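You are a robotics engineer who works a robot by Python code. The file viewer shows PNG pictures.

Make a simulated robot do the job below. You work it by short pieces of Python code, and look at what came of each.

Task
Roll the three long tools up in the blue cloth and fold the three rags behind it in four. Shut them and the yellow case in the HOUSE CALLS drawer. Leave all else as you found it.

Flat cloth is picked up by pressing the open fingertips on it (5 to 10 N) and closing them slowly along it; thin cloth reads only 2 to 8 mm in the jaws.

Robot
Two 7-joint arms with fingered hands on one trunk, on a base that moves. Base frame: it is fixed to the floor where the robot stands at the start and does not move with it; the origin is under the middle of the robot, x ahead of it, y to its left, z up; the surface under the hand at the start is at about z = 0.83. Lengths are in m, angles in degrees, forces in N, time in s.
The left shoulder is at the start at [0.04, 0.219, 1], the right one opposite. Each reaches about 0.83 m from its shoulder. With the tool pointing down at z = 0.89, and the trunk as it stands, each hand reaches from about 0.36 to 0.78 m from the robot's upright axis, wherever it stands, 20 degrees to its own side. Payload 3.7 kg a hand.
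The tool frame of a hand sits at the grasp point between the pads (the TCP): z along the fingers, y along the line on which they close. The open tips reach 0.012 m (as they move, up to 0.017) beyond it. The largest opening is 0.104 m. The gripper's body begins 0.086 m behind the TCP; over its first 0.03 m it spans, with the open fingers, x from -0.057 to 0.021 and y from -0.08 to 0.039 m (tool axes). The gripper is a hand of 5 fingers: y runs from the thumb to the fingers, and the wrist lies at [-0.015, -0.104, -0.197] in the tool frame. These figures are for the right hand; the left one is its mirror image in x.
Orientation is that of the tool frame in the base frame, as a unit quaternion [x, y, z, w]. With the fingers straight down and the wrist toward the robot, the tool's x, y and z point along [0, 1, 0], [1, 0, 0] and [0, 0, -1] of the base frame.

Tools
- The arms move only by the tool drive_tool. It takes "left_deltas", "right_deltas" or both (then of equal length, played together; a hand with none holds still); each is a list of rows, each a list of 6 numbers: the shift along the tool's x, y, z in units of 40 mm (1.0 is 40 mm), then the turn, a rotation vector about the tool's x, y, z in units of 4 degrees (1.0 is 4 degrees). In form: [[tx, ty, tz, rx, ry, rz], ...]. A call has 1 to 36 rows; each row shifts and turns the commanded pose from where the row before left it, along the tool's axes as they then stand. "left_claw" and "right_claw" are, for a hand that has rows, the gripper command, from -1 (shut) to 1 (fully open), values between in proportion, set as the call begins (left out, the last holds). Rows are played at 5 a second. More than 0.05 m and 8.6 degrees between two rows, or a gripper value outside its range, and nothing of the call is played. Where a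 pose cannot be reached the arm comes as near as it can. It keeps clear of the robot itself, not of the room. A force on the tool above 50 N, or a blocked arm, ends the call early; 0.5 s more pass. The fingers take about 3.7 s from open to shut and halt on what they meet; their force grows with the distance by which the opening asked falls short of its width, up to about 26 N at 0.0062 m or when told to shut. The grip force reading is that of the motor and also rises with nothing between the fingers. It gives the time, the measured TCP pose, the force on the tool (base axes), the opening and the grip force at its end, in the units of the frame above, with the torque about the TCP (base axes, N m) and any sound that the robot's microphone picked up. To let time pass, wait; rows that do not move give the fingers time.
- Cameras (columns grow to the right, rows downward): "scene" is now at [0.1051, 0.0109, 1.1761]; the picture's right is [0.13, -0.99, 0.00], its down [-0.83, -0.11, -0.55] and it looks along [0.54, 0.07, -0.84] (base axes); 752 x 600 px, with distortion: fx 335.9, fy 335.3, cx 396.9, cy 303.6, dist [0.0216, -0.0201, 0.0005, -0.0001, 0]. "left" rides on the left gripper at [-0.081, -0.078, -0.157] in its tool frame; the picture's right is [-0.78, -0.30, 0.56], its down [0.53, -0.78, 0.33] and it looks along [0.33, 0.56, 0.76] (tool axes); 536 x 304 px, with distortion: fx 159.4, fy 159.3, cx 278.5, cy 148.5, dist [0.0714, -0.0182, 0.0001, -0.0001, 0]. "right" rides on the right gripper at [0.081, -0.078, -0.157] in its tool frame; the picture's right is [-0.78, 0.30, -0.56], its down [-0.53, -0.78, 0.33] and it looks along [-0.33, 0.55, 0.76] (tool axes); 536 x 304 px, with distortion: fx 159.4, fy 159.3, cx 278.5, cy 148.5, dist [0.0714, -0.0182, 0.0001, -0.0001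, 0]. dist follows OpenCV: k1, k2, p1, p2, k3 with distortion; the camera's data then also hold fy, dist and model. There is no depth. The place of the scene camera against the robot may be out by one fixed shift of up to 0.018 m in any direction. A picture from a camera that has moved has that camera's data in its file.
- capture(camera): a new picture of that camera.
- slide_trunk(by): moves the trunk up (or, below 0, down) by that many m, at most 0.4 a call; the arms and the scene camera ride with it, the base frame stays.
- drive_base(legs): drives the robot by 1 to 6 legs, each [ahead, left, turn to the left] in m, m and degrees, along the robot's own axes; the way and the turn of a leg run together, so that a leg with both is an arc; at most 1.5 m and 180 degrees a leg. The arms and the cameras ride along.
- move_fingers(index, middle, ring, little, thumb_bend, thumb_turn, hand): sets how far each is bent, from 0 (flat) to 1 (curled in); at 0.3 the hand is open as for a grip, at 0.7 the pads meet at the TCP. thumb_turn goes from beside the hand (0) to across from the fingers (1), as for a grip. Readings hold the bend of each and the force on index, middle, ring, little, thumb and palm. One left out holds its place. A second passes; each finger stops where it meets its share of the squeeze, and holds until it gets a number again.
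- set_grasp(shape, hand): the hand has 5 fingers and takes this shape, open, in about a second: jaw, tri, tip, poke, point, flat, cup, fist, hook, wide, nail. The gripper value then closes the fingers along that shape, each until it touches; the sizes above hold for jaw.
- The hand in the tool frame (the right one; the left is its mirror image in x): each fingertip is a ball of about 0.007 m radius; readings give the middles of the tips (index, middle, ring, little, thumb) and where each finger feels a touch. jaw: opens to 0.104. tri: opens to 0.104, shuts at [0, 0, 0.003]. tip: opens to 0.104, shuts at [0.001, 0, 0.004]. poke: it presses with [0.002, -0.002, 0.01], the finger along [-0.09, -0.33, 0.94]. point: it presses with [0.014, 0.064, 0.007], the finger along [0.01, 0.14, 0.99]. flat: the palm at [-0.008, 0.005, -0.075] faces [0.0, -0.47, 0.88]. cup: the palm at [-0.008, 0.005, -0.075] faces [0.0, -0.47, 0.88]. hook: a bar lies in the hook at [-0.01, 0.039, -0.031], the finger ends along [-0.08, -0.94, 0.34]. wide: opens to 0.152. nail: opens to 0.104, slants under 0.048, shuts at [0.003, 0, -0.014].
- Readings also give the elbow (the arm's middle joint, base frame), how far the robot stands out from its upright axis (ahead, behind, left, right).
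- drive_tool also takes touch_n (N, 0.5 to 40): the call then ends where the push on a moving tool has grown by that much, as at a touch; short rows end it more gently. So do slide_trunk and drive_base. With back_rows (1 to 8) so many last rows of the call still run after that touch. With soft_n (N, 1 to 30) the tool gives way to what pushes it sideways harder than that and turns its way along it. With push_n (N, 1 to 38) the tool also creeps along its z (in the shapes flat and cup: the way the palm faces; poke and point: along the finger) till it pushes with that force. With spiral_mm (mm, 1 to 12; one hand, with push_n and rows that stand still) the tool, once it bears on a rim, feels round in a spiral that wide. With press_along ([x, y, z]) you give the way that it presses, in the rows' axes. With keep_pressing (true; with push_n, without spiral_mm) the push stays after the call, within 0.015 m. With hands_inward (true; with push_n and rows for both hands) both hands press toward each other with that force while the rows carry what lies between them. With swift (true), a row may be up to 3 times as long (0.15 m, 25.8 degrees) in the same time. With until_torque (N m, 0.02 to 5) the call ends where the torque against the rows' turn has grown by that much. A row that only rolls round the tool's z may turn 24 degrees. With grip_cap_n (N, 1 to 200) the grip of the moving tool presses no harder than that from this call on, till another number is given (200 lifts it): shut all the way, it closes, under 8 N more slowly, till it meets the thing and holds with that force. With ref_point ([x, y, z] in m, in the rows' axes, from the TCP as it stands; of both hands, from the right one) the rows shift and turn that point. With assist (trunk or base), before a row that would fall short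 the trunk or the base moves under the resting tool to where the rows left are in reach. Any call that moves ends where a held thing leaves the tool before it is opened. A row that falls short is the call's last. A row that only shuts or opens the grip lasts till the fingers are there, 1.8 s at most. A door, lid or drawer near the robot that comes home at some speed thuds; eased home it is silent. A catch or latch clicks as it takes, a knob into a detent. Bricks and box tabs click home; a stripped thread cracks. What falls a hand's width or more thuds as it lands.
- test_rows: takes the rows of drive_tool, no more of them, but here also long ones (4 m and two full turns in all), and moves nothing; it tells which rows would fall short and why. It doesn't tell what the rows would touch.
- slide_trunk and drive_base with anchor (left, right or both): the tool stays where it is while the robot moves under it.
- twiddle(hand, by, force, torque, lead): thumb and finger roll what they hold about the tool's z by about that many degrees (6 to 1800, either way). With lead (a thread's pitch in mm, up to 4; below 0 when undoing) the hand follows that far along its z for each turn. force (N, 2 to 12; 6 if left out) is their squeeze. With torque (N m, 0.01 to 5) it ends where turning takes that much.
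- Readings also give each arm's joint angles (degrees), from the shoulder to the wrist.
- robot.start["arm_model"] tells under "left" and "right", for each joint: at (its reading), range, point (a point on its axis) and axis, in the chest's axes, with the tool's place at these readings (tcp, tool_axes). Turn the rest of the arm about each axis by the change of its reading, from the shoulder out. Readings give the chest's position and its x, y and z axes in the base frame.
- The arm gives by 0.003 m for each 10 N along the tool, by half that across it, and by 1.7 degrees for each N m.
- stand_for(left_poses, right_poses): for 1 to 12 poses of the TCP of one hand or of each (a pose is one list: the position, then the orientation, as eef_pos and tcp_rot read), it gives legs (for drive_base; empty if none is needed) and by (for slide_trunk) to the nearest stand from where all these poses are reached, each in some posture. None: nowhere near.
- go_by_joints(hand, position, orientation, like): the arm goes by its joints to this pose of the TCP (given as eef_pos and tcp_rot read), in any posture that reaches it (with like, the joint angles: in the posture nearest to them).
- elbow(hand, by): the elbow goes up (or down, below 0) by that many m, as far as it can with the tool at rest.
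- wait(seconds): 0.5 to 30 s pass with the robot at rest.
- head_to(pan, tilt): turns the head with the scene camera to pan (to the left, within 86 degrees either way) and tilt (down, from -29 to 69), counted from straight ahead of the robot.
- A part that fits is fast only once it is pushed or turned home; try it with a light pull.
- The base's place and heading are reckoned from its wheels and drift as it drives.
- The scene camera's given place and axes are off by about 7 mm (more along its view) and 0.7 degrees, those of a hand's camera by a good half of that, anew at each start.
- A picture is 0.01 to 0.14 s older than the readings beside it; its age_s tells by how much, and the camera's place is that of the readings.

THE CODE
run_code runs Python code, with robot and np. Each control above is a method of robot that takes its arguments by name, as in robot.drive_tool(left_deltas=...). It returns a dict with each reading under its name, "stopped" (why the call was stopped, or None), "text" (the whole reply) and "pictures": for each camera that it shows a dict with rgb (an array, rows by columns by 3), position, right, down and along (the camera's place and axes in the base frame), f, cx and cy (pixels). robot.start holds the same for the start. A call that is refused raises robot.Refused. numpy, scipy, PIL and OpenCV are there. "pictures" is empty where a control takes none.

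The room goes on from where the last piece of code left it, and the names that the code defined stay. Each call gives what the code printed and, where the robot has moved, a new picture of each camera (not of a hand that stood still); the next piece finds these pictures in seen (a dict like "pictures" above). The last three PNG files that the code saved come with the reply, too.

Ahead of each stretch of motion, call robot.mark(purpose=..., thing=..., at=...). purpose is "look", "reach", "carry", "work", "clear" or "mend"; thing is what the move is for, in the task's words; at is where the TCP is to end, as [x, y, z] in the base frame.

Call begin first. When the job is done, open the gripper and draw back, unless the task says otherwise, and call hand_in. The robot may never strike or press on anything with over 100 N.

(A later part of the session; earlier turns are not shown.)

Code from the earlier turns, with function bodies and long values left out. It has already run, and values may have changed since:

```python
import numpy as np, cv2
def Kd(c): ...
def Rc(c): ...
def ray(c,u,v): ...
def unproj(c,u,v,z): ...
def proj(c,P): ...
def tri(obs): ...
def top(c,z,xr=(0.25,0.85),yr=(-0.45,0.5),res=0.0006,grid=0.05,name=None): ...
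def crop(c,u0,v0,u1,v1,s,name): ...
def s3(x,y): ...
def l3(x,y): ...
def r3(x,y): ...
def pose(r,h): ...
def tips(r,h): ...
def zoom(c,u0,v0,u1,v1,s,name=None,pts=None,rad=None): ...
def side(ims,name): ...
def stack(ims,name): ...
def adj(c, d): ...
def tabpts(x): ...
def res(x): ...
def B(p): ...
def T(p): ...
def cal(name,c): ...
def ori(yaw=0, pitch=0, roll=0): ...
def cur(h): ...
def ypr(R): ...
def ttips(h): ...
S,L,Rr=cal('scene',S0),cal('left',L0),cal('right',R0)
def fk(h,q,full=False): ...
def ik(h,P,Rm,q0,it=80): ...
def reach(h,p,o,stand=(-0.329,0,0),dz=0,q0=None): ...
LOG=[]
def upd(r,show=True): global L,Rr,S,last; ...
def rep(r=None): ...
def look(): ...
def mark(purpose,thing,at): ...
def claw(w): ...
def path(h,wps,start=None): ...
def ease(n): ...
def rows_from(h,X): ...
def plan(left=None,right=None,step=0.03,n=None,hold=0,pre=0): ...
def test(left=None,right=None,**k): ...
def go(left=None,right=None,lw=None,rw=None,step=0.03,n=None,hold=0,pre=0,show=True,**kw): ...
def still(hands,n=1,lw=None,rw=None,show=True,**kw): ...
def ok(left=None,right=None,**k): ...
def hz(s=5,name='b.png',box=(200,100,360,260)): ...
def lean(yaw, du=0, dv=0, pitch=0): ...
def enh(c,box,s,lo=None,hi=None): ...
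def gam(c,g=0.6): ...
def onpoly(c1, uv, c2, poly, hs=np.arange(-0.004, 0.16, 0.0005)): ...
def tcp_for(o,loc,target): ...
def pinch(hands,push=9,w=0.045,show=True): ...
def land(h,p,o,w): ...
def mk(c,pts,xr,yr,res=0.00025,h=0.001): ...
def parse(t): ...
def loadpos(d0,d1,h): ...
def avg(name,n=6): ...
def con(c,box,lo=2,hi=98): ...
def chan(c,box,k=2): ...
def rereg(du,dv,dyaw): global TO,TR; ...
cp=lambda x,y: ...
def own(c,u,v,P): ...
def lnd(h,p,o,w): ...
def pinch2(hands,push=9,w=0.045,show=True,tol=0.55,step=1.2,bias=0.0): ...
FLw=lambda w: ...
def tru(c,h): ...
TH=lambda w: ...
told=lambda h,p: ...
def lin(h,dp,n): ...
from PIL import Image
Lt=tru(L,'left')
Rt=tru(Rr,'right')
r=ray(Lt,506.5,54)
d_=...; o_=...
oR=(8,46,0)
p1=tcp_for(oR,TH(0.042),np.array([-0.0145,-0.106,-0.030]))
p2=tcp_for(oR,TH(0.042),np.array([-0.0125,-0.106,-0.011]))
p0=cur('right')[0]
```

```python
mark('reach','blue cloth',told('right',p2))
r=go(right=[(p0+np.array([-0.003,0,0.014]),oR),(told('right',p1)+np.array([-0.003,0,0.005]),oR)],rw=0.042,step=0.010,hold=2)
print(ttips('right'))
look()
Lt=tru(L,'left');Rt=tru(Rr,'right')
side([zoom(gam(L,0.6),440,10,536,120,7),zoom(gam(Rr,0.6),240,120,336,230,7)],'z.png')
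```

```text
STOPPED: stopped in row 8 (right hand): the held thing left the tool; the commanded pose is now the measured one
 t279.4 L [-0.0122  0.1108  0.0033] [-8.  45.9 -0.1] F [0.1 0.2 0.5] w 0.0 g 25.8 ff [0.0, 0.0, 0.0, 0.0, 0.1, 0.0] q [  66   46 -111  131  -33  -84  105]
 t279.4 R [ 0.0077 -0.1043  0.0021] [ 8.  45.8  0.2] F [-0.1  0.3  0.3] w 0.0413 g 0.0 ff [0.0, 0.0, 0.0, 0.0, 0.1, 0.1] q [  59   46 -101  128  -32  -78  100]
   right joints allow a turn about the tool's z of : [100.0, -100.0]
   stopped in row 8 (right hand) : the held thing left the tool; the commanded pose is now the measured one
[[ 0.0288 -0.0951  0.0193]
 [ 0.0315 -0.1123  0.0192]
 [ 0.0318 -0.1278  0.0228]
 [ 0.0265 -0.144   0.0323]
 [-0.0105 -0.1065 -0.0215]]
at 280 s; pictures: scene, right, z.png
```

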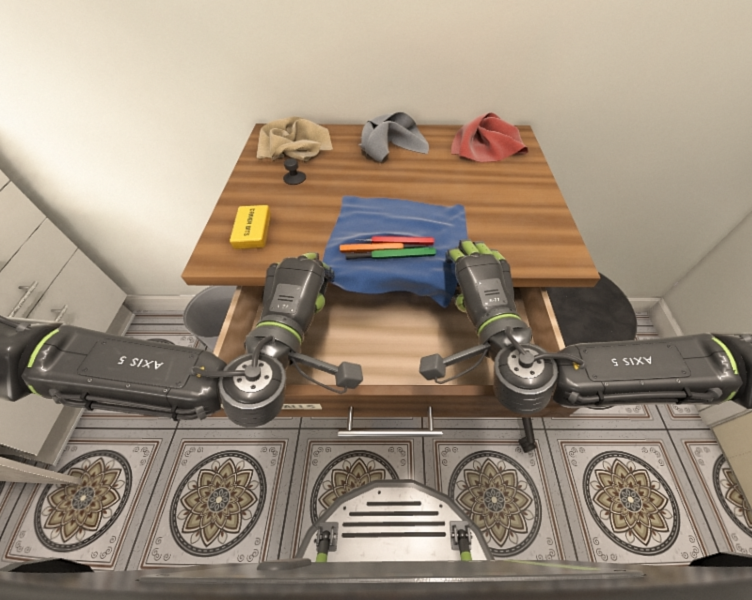

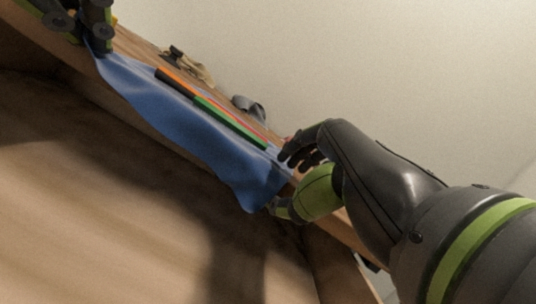

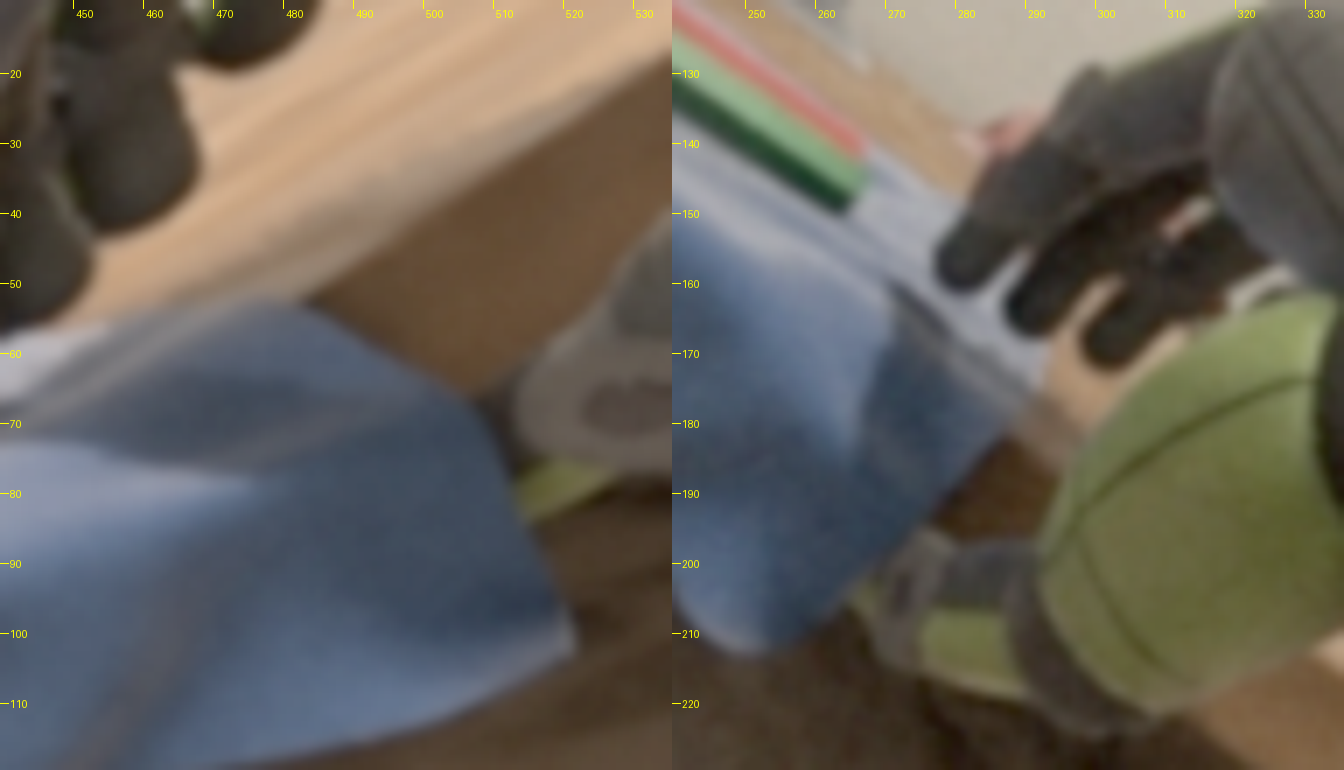

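```python
print('corner',tri([(Lt,521,102),(Rt,250,213)]))
print('edge',tri([(Lt,507,67),(Rt,276,195)]))
print('edge2',tri([(Lt,480,52),(Rt,291,176)]))
th=ttips('right')[4]+np.array([-0.002,0,-0.005]); print(th,proj(Lt,th),proj(Rt,th))
zoom(S,300,170,500,330,5,name='zs.png')
top(S,0,(-0.1,0.3),(-0.2,0.2),res=0.0004,name='t.png')
Image.fromarray(gam(L,0.7)['rgb']).resize((1608,912),Image.BICUBIC).save('l.png')
```

```text
corner (array([-0.0384, -0.0882, -0.034 ]), [0.001, 0.001])
edge (array([-0.0261, -0.1019, -0.0109]), [0.0007, 0.0007])
edge2 (array([-0.0053, -0.1098,  0.0065]), [0.0027, 0.0027])
[-0.0125 -0.1065 -0.0265] [[500.3136  82.1158]] [[269.6898 202.0802]]
at 280 s; pictures: zs.png, t.png, l.png
```

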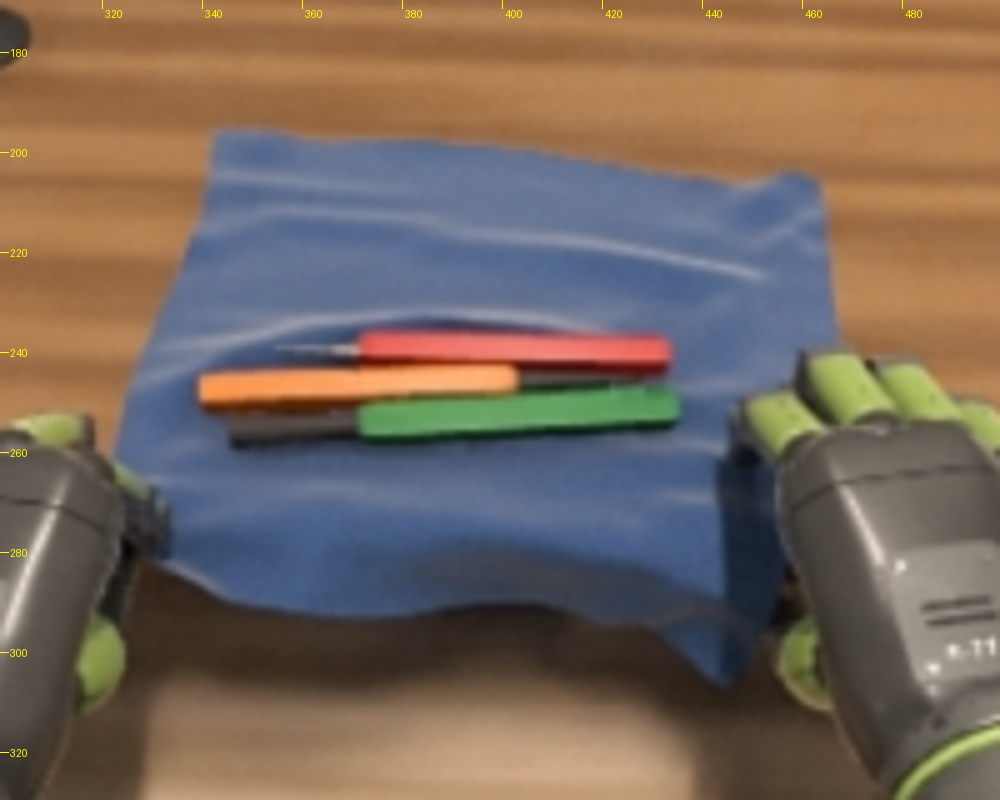

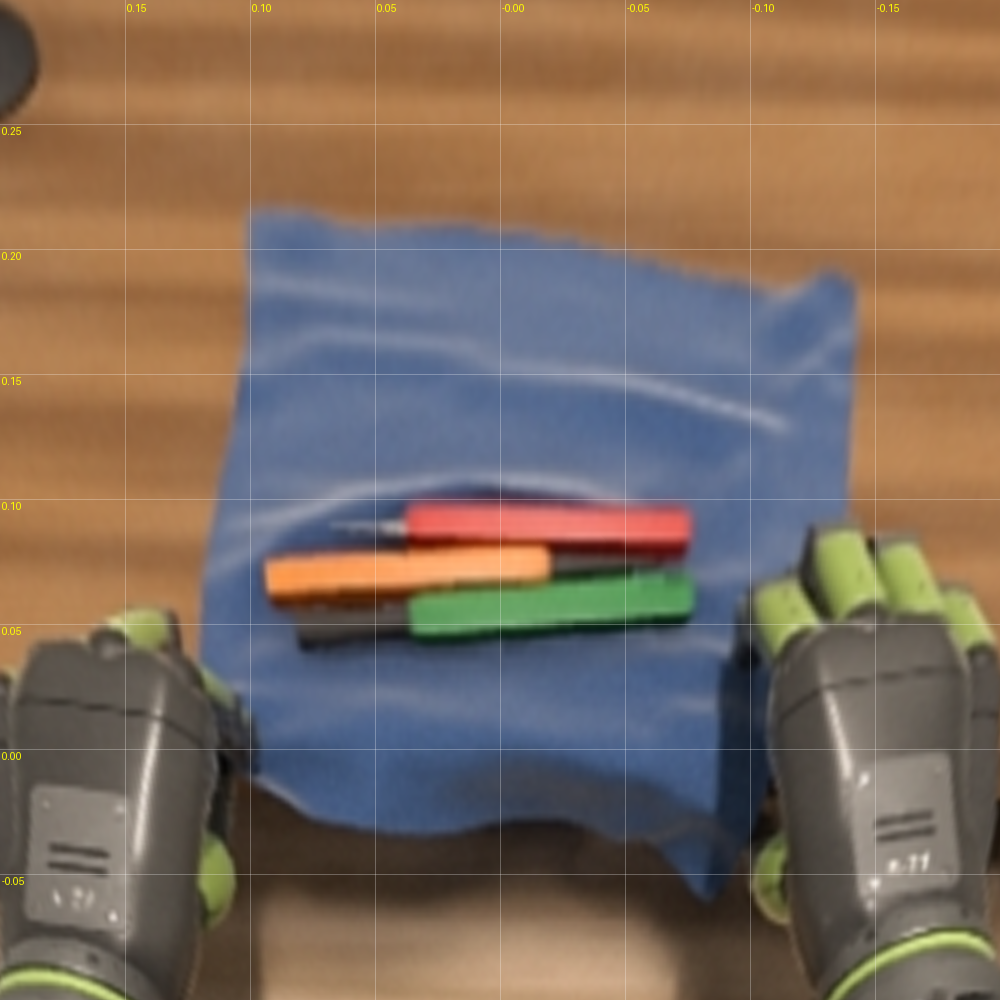

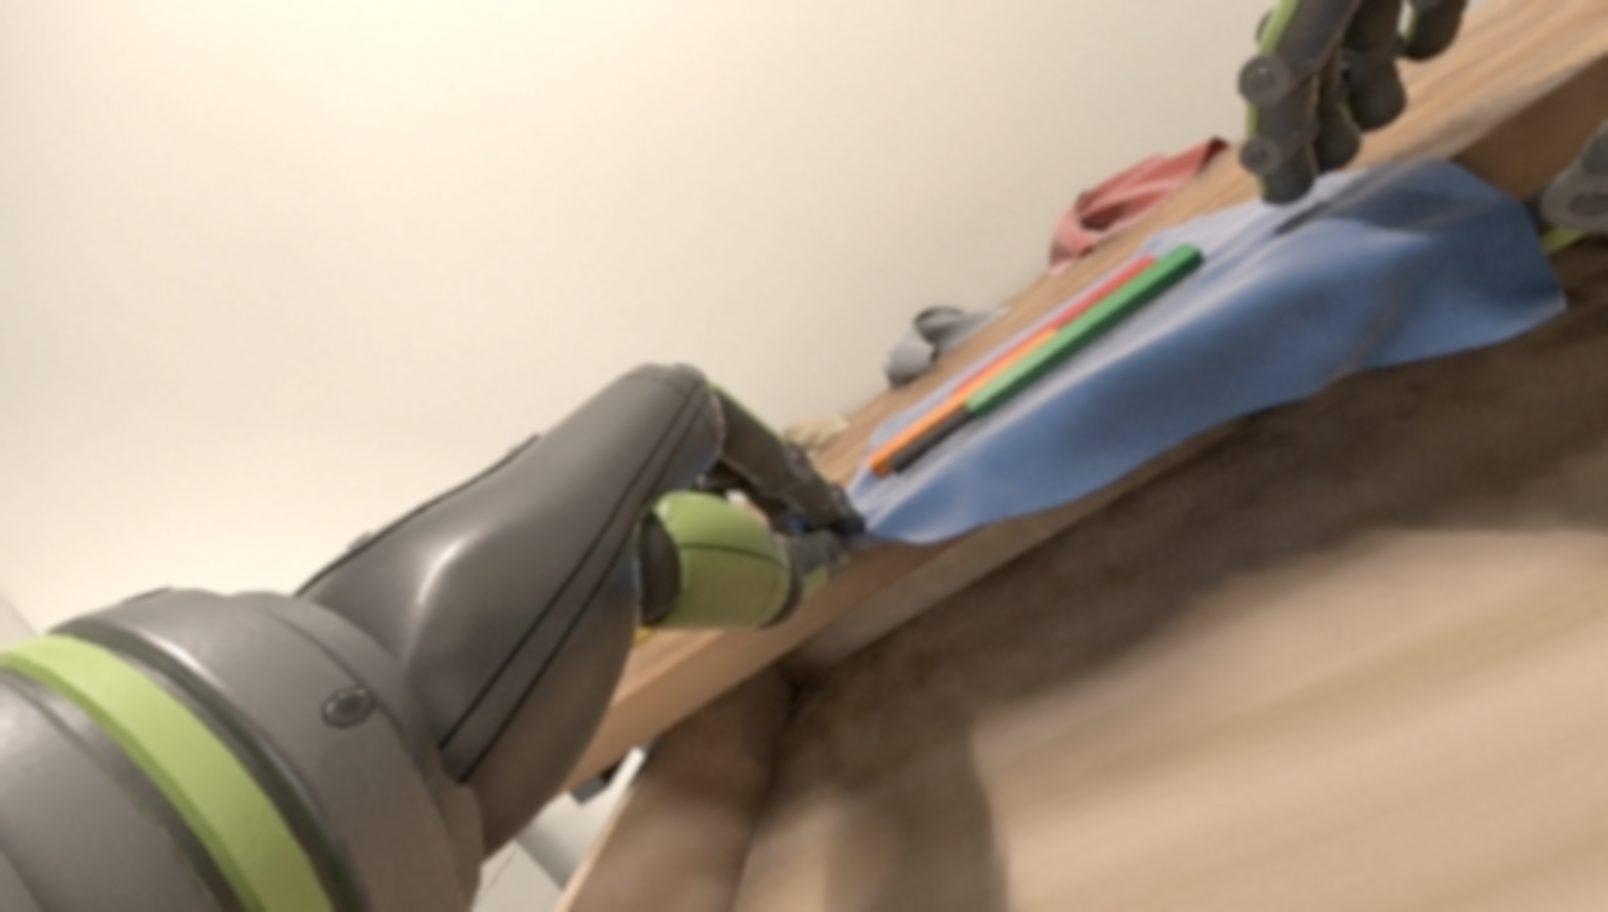

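```python
pa=tcp_for(oR,TH(0.042),np.array([-0.017,-0.097,-0.019]))
pb=tcp_for(oR,TH(0.042),np.array([-0.030,-0.094,-0.003]))
mark('reach','blue cloth',told('right',pb))
r=go(right=[(told('right',pa),oR),(told('right',pb),oR)],step=0.008,hold=1)
print(ttips('right'))
look()
Lt=tru(L,'left');Rt=tru(Rr,'right')
side([zoom(gam(L,0.6),440,0,536,110,7),zoom(gam(Rr,0.6),230,130,326,240,7)],'z.png')
zoom(S,400,220,500,320,8,name='zs.png')
```

```text
t281.6 L [-0.0122  0.1108  0.0036] [-8.  45.9 -0.1] F [0.2 0.1 0.5] w 0.0 g 26.0 ff [0.0, 0.0, 0.0, 0.0, 0.0, 0.0] q [  66   46 -111  131  -33  -84  105]
 t281.6 R [-0.0103 -0.0918  0.0246] [ 8.1 46.   0. ] F [-0.2  0.2  0.4] w 0.0413 g 0.2 ff [0.0, 0.1, 0.0, 0.0, 0.0, 0.0] q [ 60  44 -99 133 -31 -84  96]
   right joints allow a turn about the tool's z of : [90.0, -100.0]
[[ 0.0107 -0.0826  0.0419]
 [ 0.0134 -0.0998  0.0419]
 [ 0.0137 -0.1153  0.0454]
 [ 0.0083 -0.1315  0.055 ]
 [-0.0284 -0.094   0.001 ]]
at 282 s; pictures: scene, right, z.png, zs.png
```

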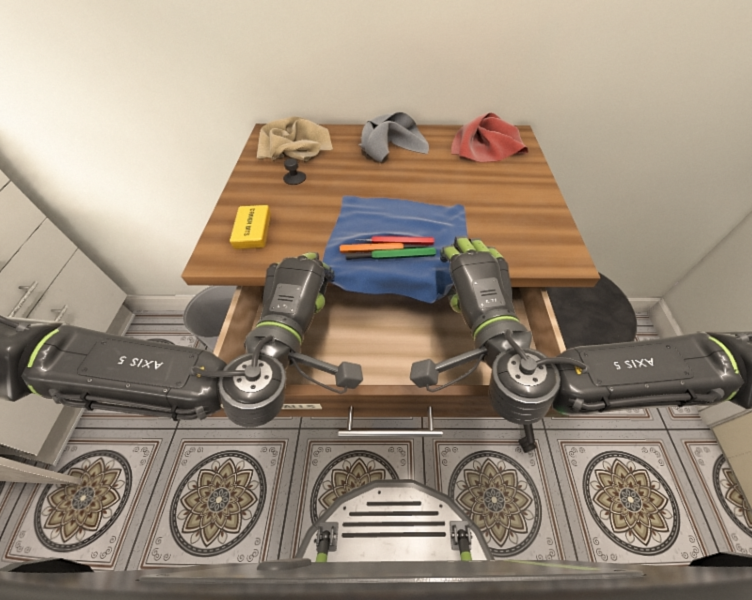

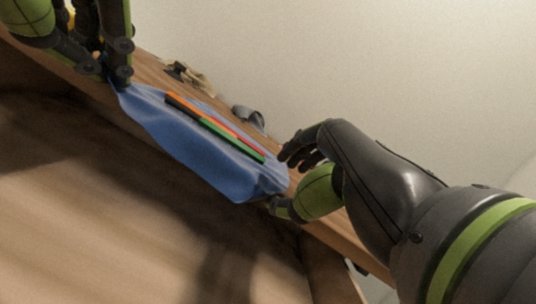

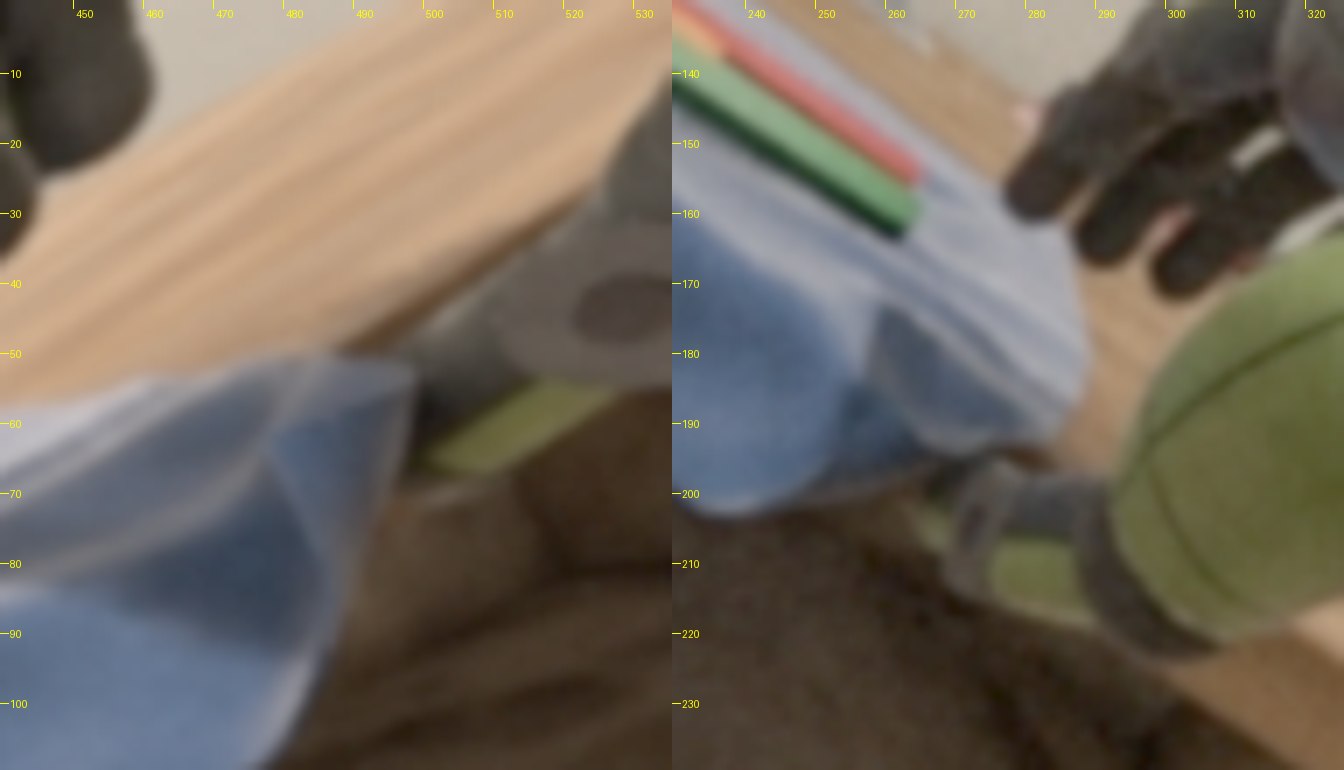

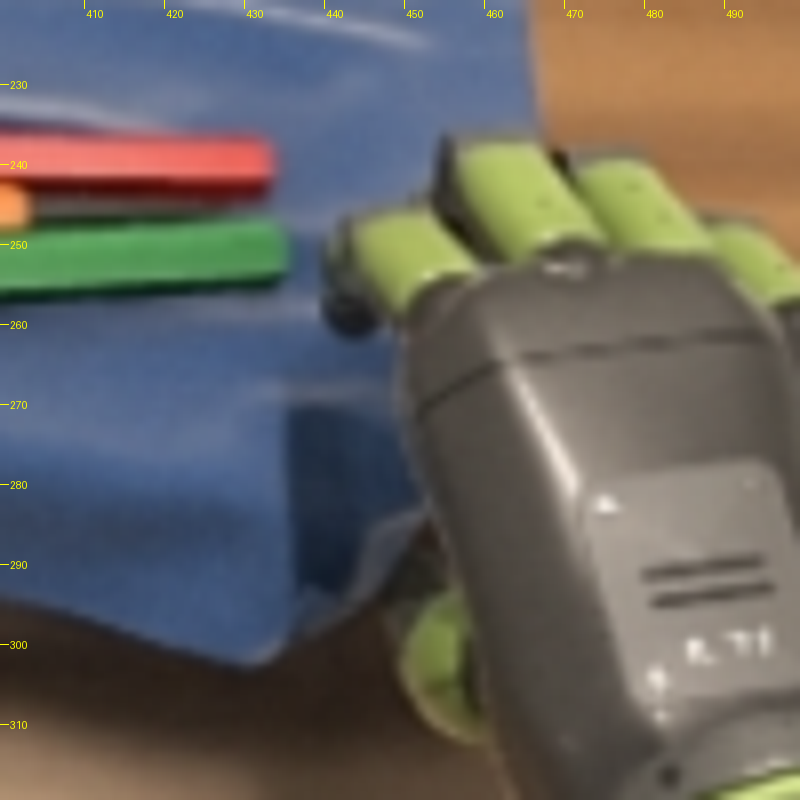

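```python
Image.fromarray(gam(L,0.7)['rgb']).resize((1608,912),Image.BICUBIC).save('l.png')
side([zoom(gam(L,0.6),420,40,516,150,7),zoom(gam(Rr,0.6),200,130,296,240,7)],'z.png')
print('corner?',tri([(S,431,302),(Rt,234,202)]))
p=tri([(S,431,302),(Rt,234,202)])[0];print(proj(Lt,p))
print('edge',tri([(Lt,498,53),(Rt,270,194)]))
```

```text
corner? (array([-0.0357, -0.0632, -0.0213]), [0.002, 0.002])
[[473.0819 107.9364]]
edge (array([-0.0434, -0.0841,  0.0093]), [0.0007, 0.0007])
at 282 s; pictures: l.png, z.png
```

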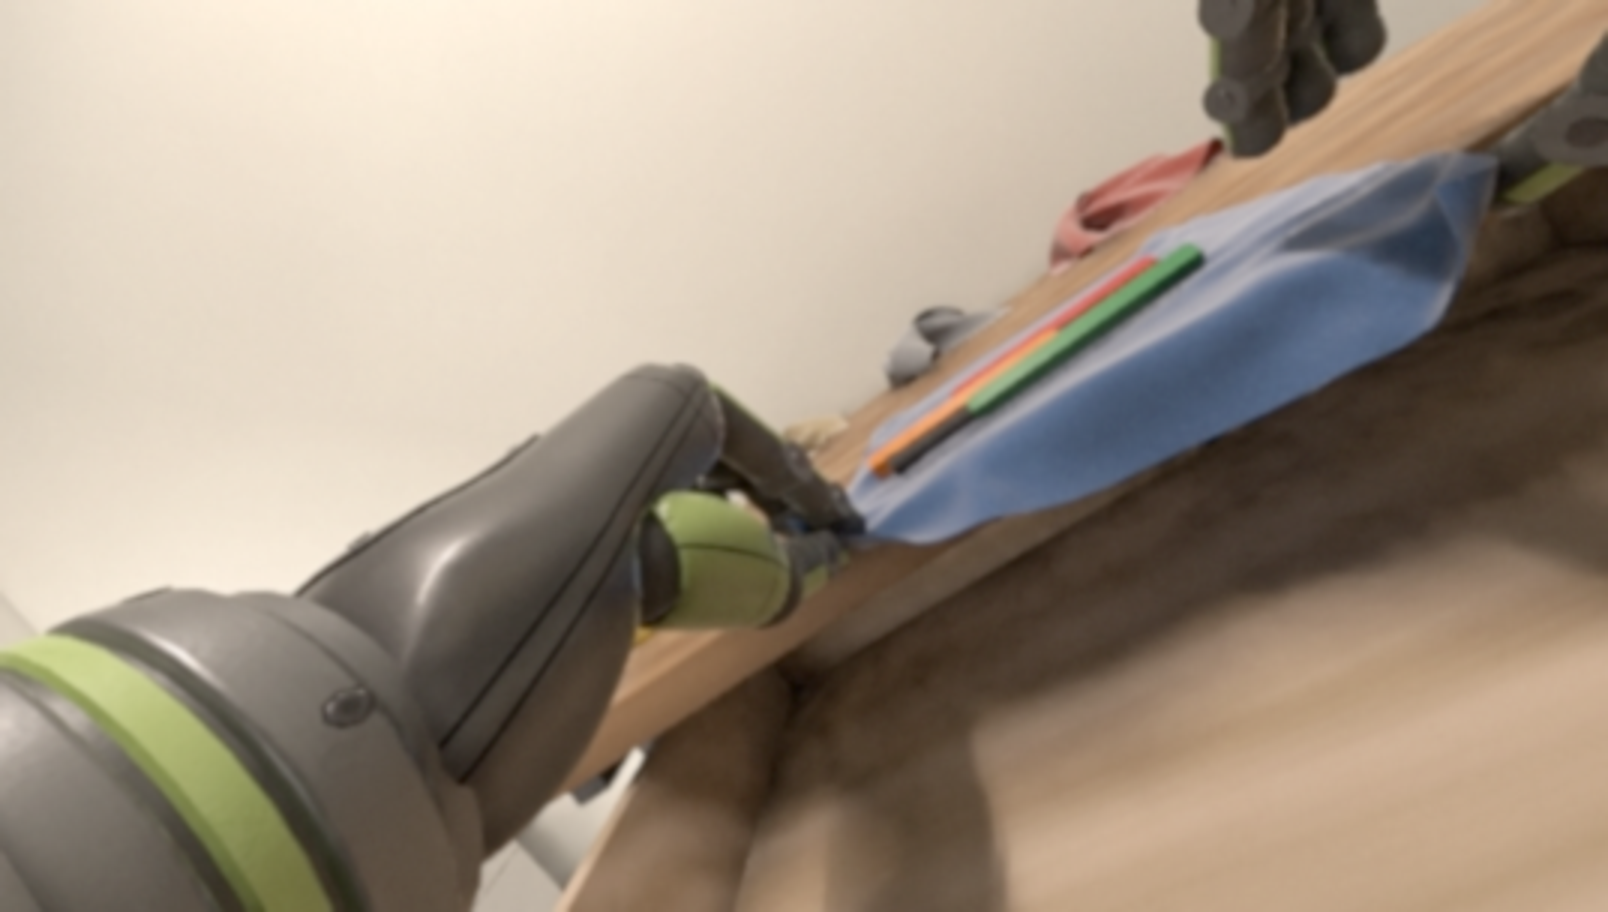

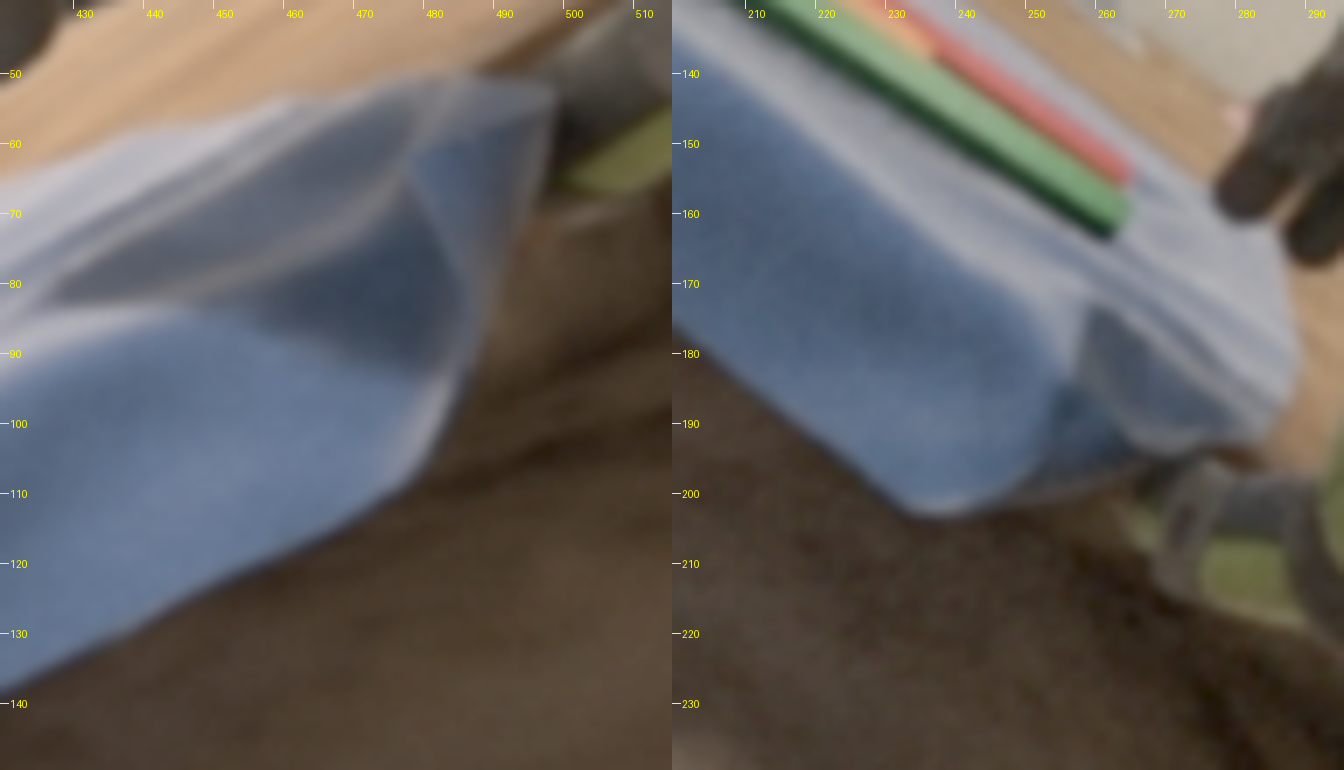

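```python
La=avg('left',8);Ra=avg('right',8);Sa=avg('scene',8)
Lt=tru(La,'left');Rt=tru(Ra,'right')
o_,d_=ray(Lt,498.5,53)
pts=[o_+d_*(v-o_[1])/d_[1] for v in (-0.08,-0.085,-0.09,-0.095,-0.10,-0.105,-0.11)]
print(np.array(pts))
th=ttips('right')[4]+np.array([-0.002,0,-0.005])
pts2=np.array(pts+[th])
a=zoom(gam(Ra,0.6),225,165,295,225,12,pts=pts2,rad=None) if False else None
from PIL import ImageDraw
def zz(c,ct,box,s,pts,g=0.6):
    im=zoom(gam(c,g),*box,s); d=ImageDraw.Draw(im)
    for i,p in enumerate(pts):
        q=np.array(proj(ct,p)).ravel(); x=(q[0]-box[0]+0.5)*s;y=(q[1]-box[1]+0.5)*s
        d.ellipse([x-3,y-3,x+3,y+3],outline=(255,0,0)); d.text((x+4,y-4),str(i),fill=(255,255,0))
    return im
side([zz(Ra,Rt,(225,165,295,225),12,pts2),zz(Sa,Sa,(410,260,470,320),12,pts2)],'z.png')
zz(La,Lt,(450,25,536,120),10,pts2).save('z2.png')
```

```text
[[-0.0483 -0.08    0.0102]
 [-0.0431 -0.085   0.0083]
 [-0.0378 -0.09    0.0063]
 [-0.0326 -0.095   0.0043]
 [-0.0274 -0.1     0.0023]
 [-0.0221 -0.105   0.0004]
 [-0.0169 -0.11   -0.0016]]
at 282 s; pictures: z.png, z2.png
```

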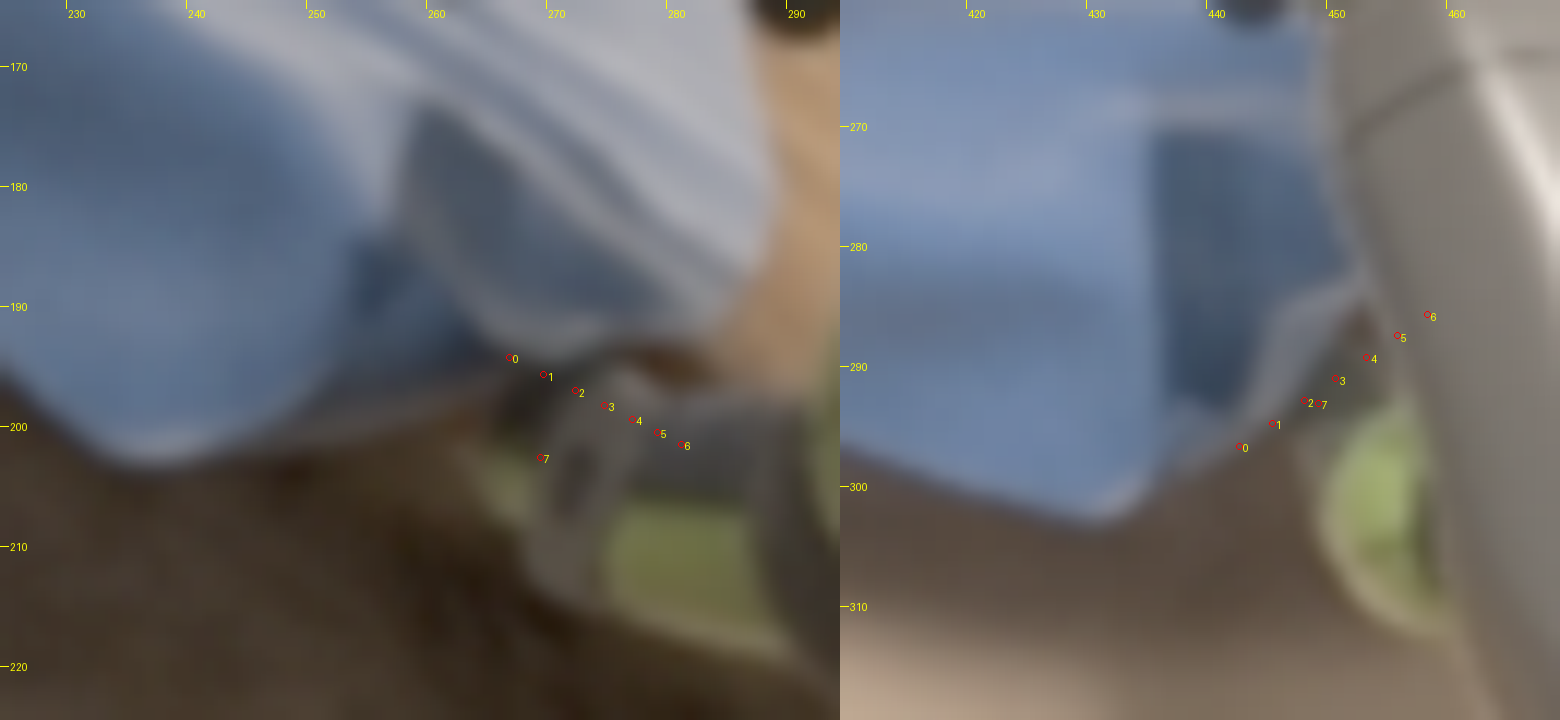

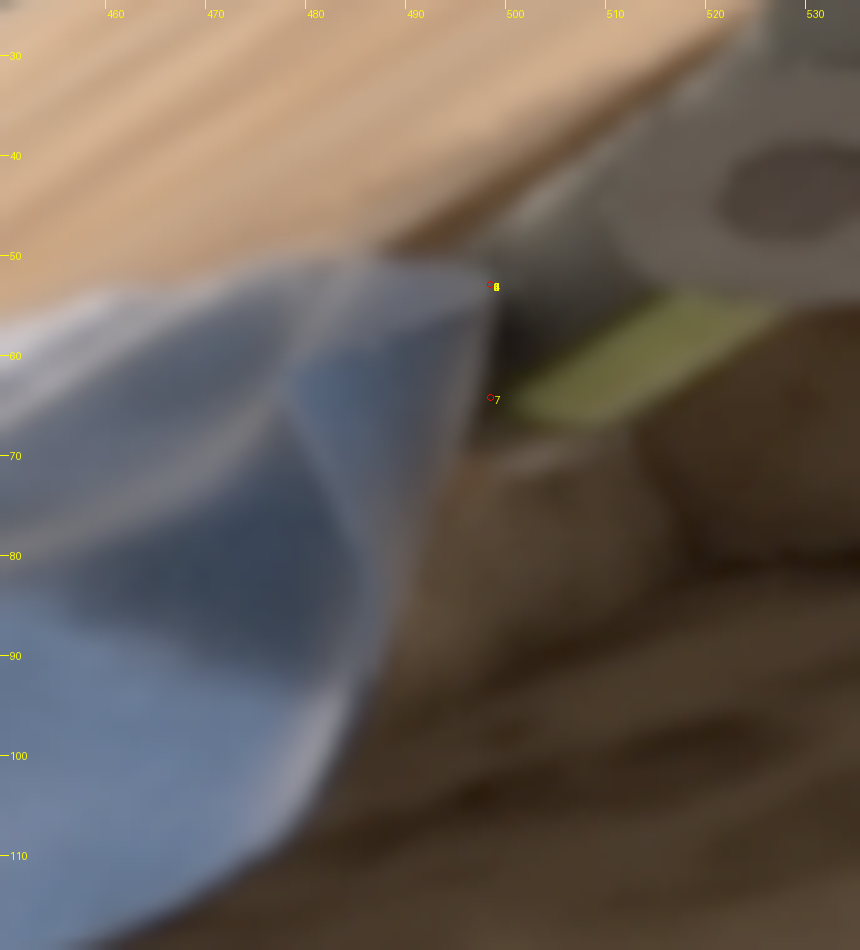

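```python
p0=cur('right')[0]
mark('reach','blue cloth',p0+np.array([-0.010,0.001,-0.011]))
rows=lin('right',np.array([-0.010,0.001,-0.011]),8)
print(type(rows),np.array(rows).shape)
r=robot.drive_tool(right_deltas=list(rows)+[[0]*6]*3,right_claw=-1);LOG.append(r);upd(r);rep(r)
print(ttips('right'))
look()
side([zoom(gam(L,0.6),430,10,526,120,7),zoom(gam(Rr,0.6),220,130,316,240,7)],'z.png')
```

```text
<class 'list'> (8, 6)
 t283.9 L [-0.0122  0.1108  0.0036] [-8.  45.9 -0.1] F [0.3 0.1 0.5] w 0.0 g 25.9 ff [0.0, 0.1, 0.0, 0.0, 0.0, 0.0] q [  66   46 -111  131  -33  -84  105]
 t283.9 R [-0.0205 -0.0907  0.0135] [ 8.1 46.1  0. ] F [-0.1  0.2  0.5] w 0.0 g 26.3 ff [0.0, 0.0, 0.1, 0.0, 0.0, 0.0] q [  57   44 -100  133  -34  -84   96]
   left_mean force : [0.25, 0.09, 0.46]
   right_mean force : [-0.09, 0.27, 0.51]
   right joints allow a turn about the tool's z of : [100.0, -100.0]
 t283.9 L [-0.0122  0.1108  0.0036] [-8.  45.9 -0.1] F [0.3 0.1 0.5] w 0.0 g 25.9 ff [0.0, 0.1, 0.0, 0.0, 0.0, 0.0] q [  66   46 -111  131  -33  -84  105]
 t283.9 R [-0.0205 -0.0907  0.0135] [ 8.1 46.1  0. ] F [-0.1  0.2  0.5] w 0.0 g 26.3 ff [0.0, 0.0, 0.1, 0.0, 0.0, 0.0] q [  57   44 -100  133  -34  -84   96]
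   left_mean force : [0.25, 0.09, 0.46]
   right_mean force : [-0.09, 0.27, 0.51]
   right joints allow a turn about the tool's z of : [100.0, -100.0]
[[-0.0181 -0.0843  0.0119]
 [-0.0186 -0.0998  0.0089]
 [-0.016  -0.1172  0.0128]
 [-0.0223 -0.1339  0.0228]
 [-0.0198 -0.0917  0.0103]]
at 284 s; pictures: scene, right, z.png
```

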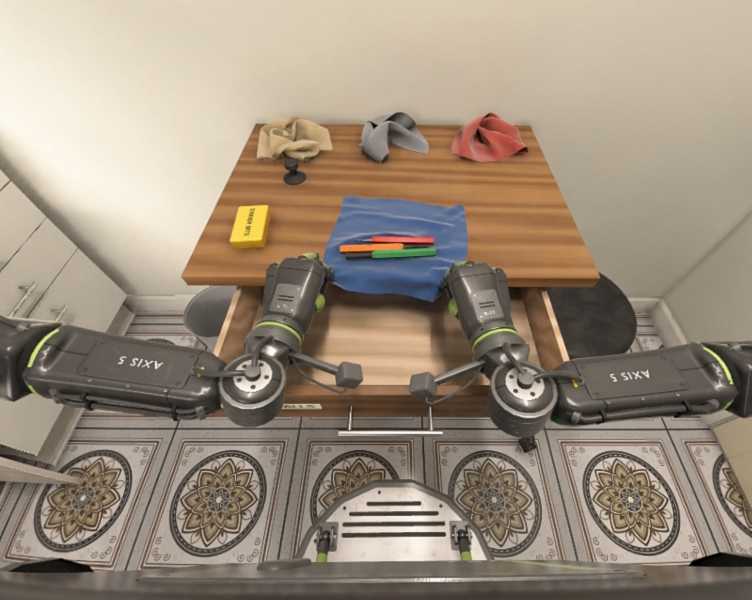

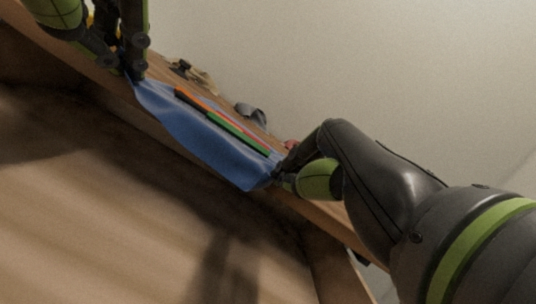

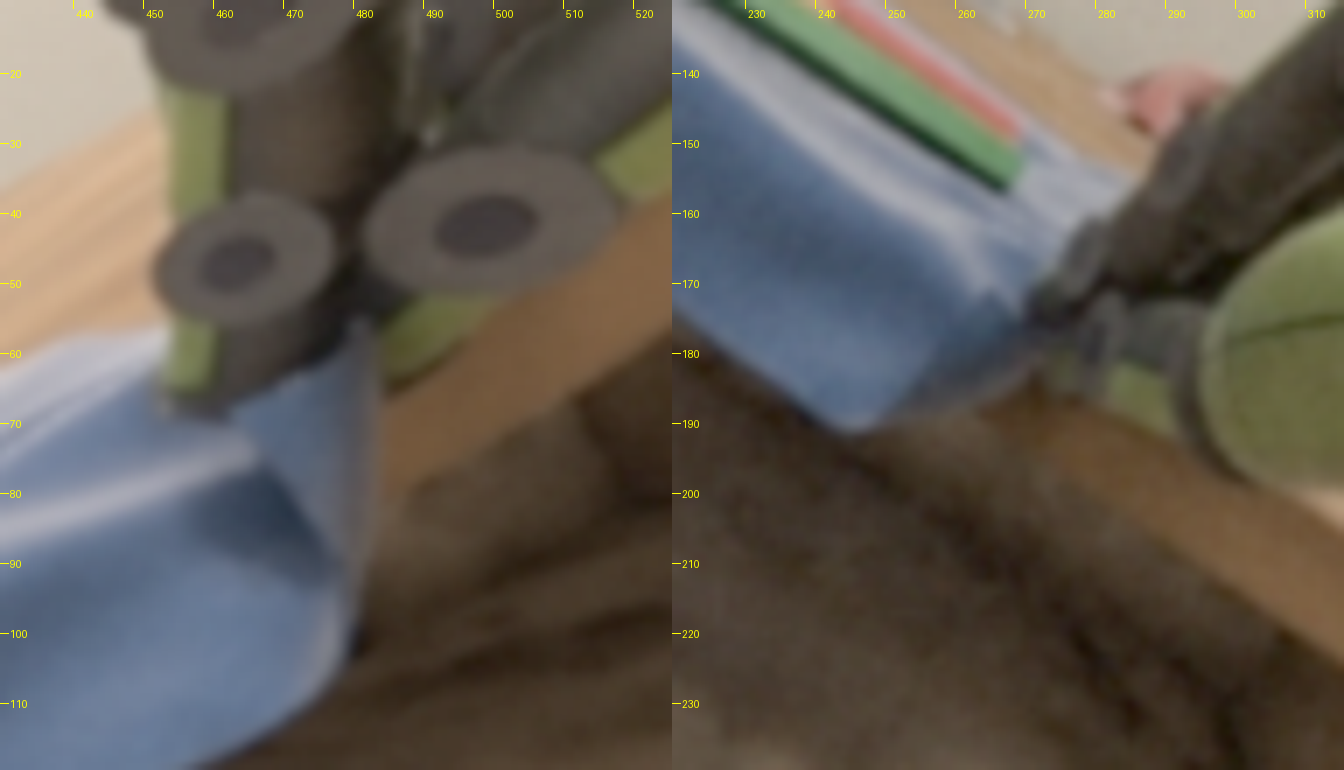

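```python
lw_=[((-0.006,0.112,0.026),(-8,36,0)),((0.022,0.112,0.046),(-8,20,0))]
rw_=[((-0.014,-0.098,0.036),(8,36,0)),((0.020,-0.106,0.056),(8,20,0))]
print(ok(lw_,rw_,step=0.012))
mark('work','blue cloth',(0.022,0.112,0.046))
r=go(lw_,rw_,step=0.010)
look()
zoom(S,290,170,510,330,5,name='zs.png')
side([Image.fromarray(gam(L,0.7)['rgb']).resize((938,532),Image.BICUBIC),Image.fromarray(gam(Rr,0.7)['rgb']).resize((938,532),Image.BICUBIC)],'z.png')
```

```text
True
 t287.9 L [0.0219 0.1116 0.0456] [-8.  19.8 -0.1] F [0.3 0.1 0.2] w 0.0 g 26.0 ff [0.0, 0.0, 0.0, 0.0, 0.1, 0.0] q [ 85  46 -98 128  23 -73  88]
 t287.9 R [ 0.02   -0.106   0.0561] [ 7.9 19.9 -0. ] F [-0.   0.1  0.1] w 0.0 g 25.8 ff [0.1, 0.0, 0.1, 0.0, 0.1, 0.1] q [ 77  46 -86 129  23 -78  81]
   left joints allow a turn about the tool's z of : [60.0, -90.0]
   right joints allow a turn about the tool's z of : [90.0, -240.0]
at 288 s; pictures: scene, right, left, zs.png, z.png
```

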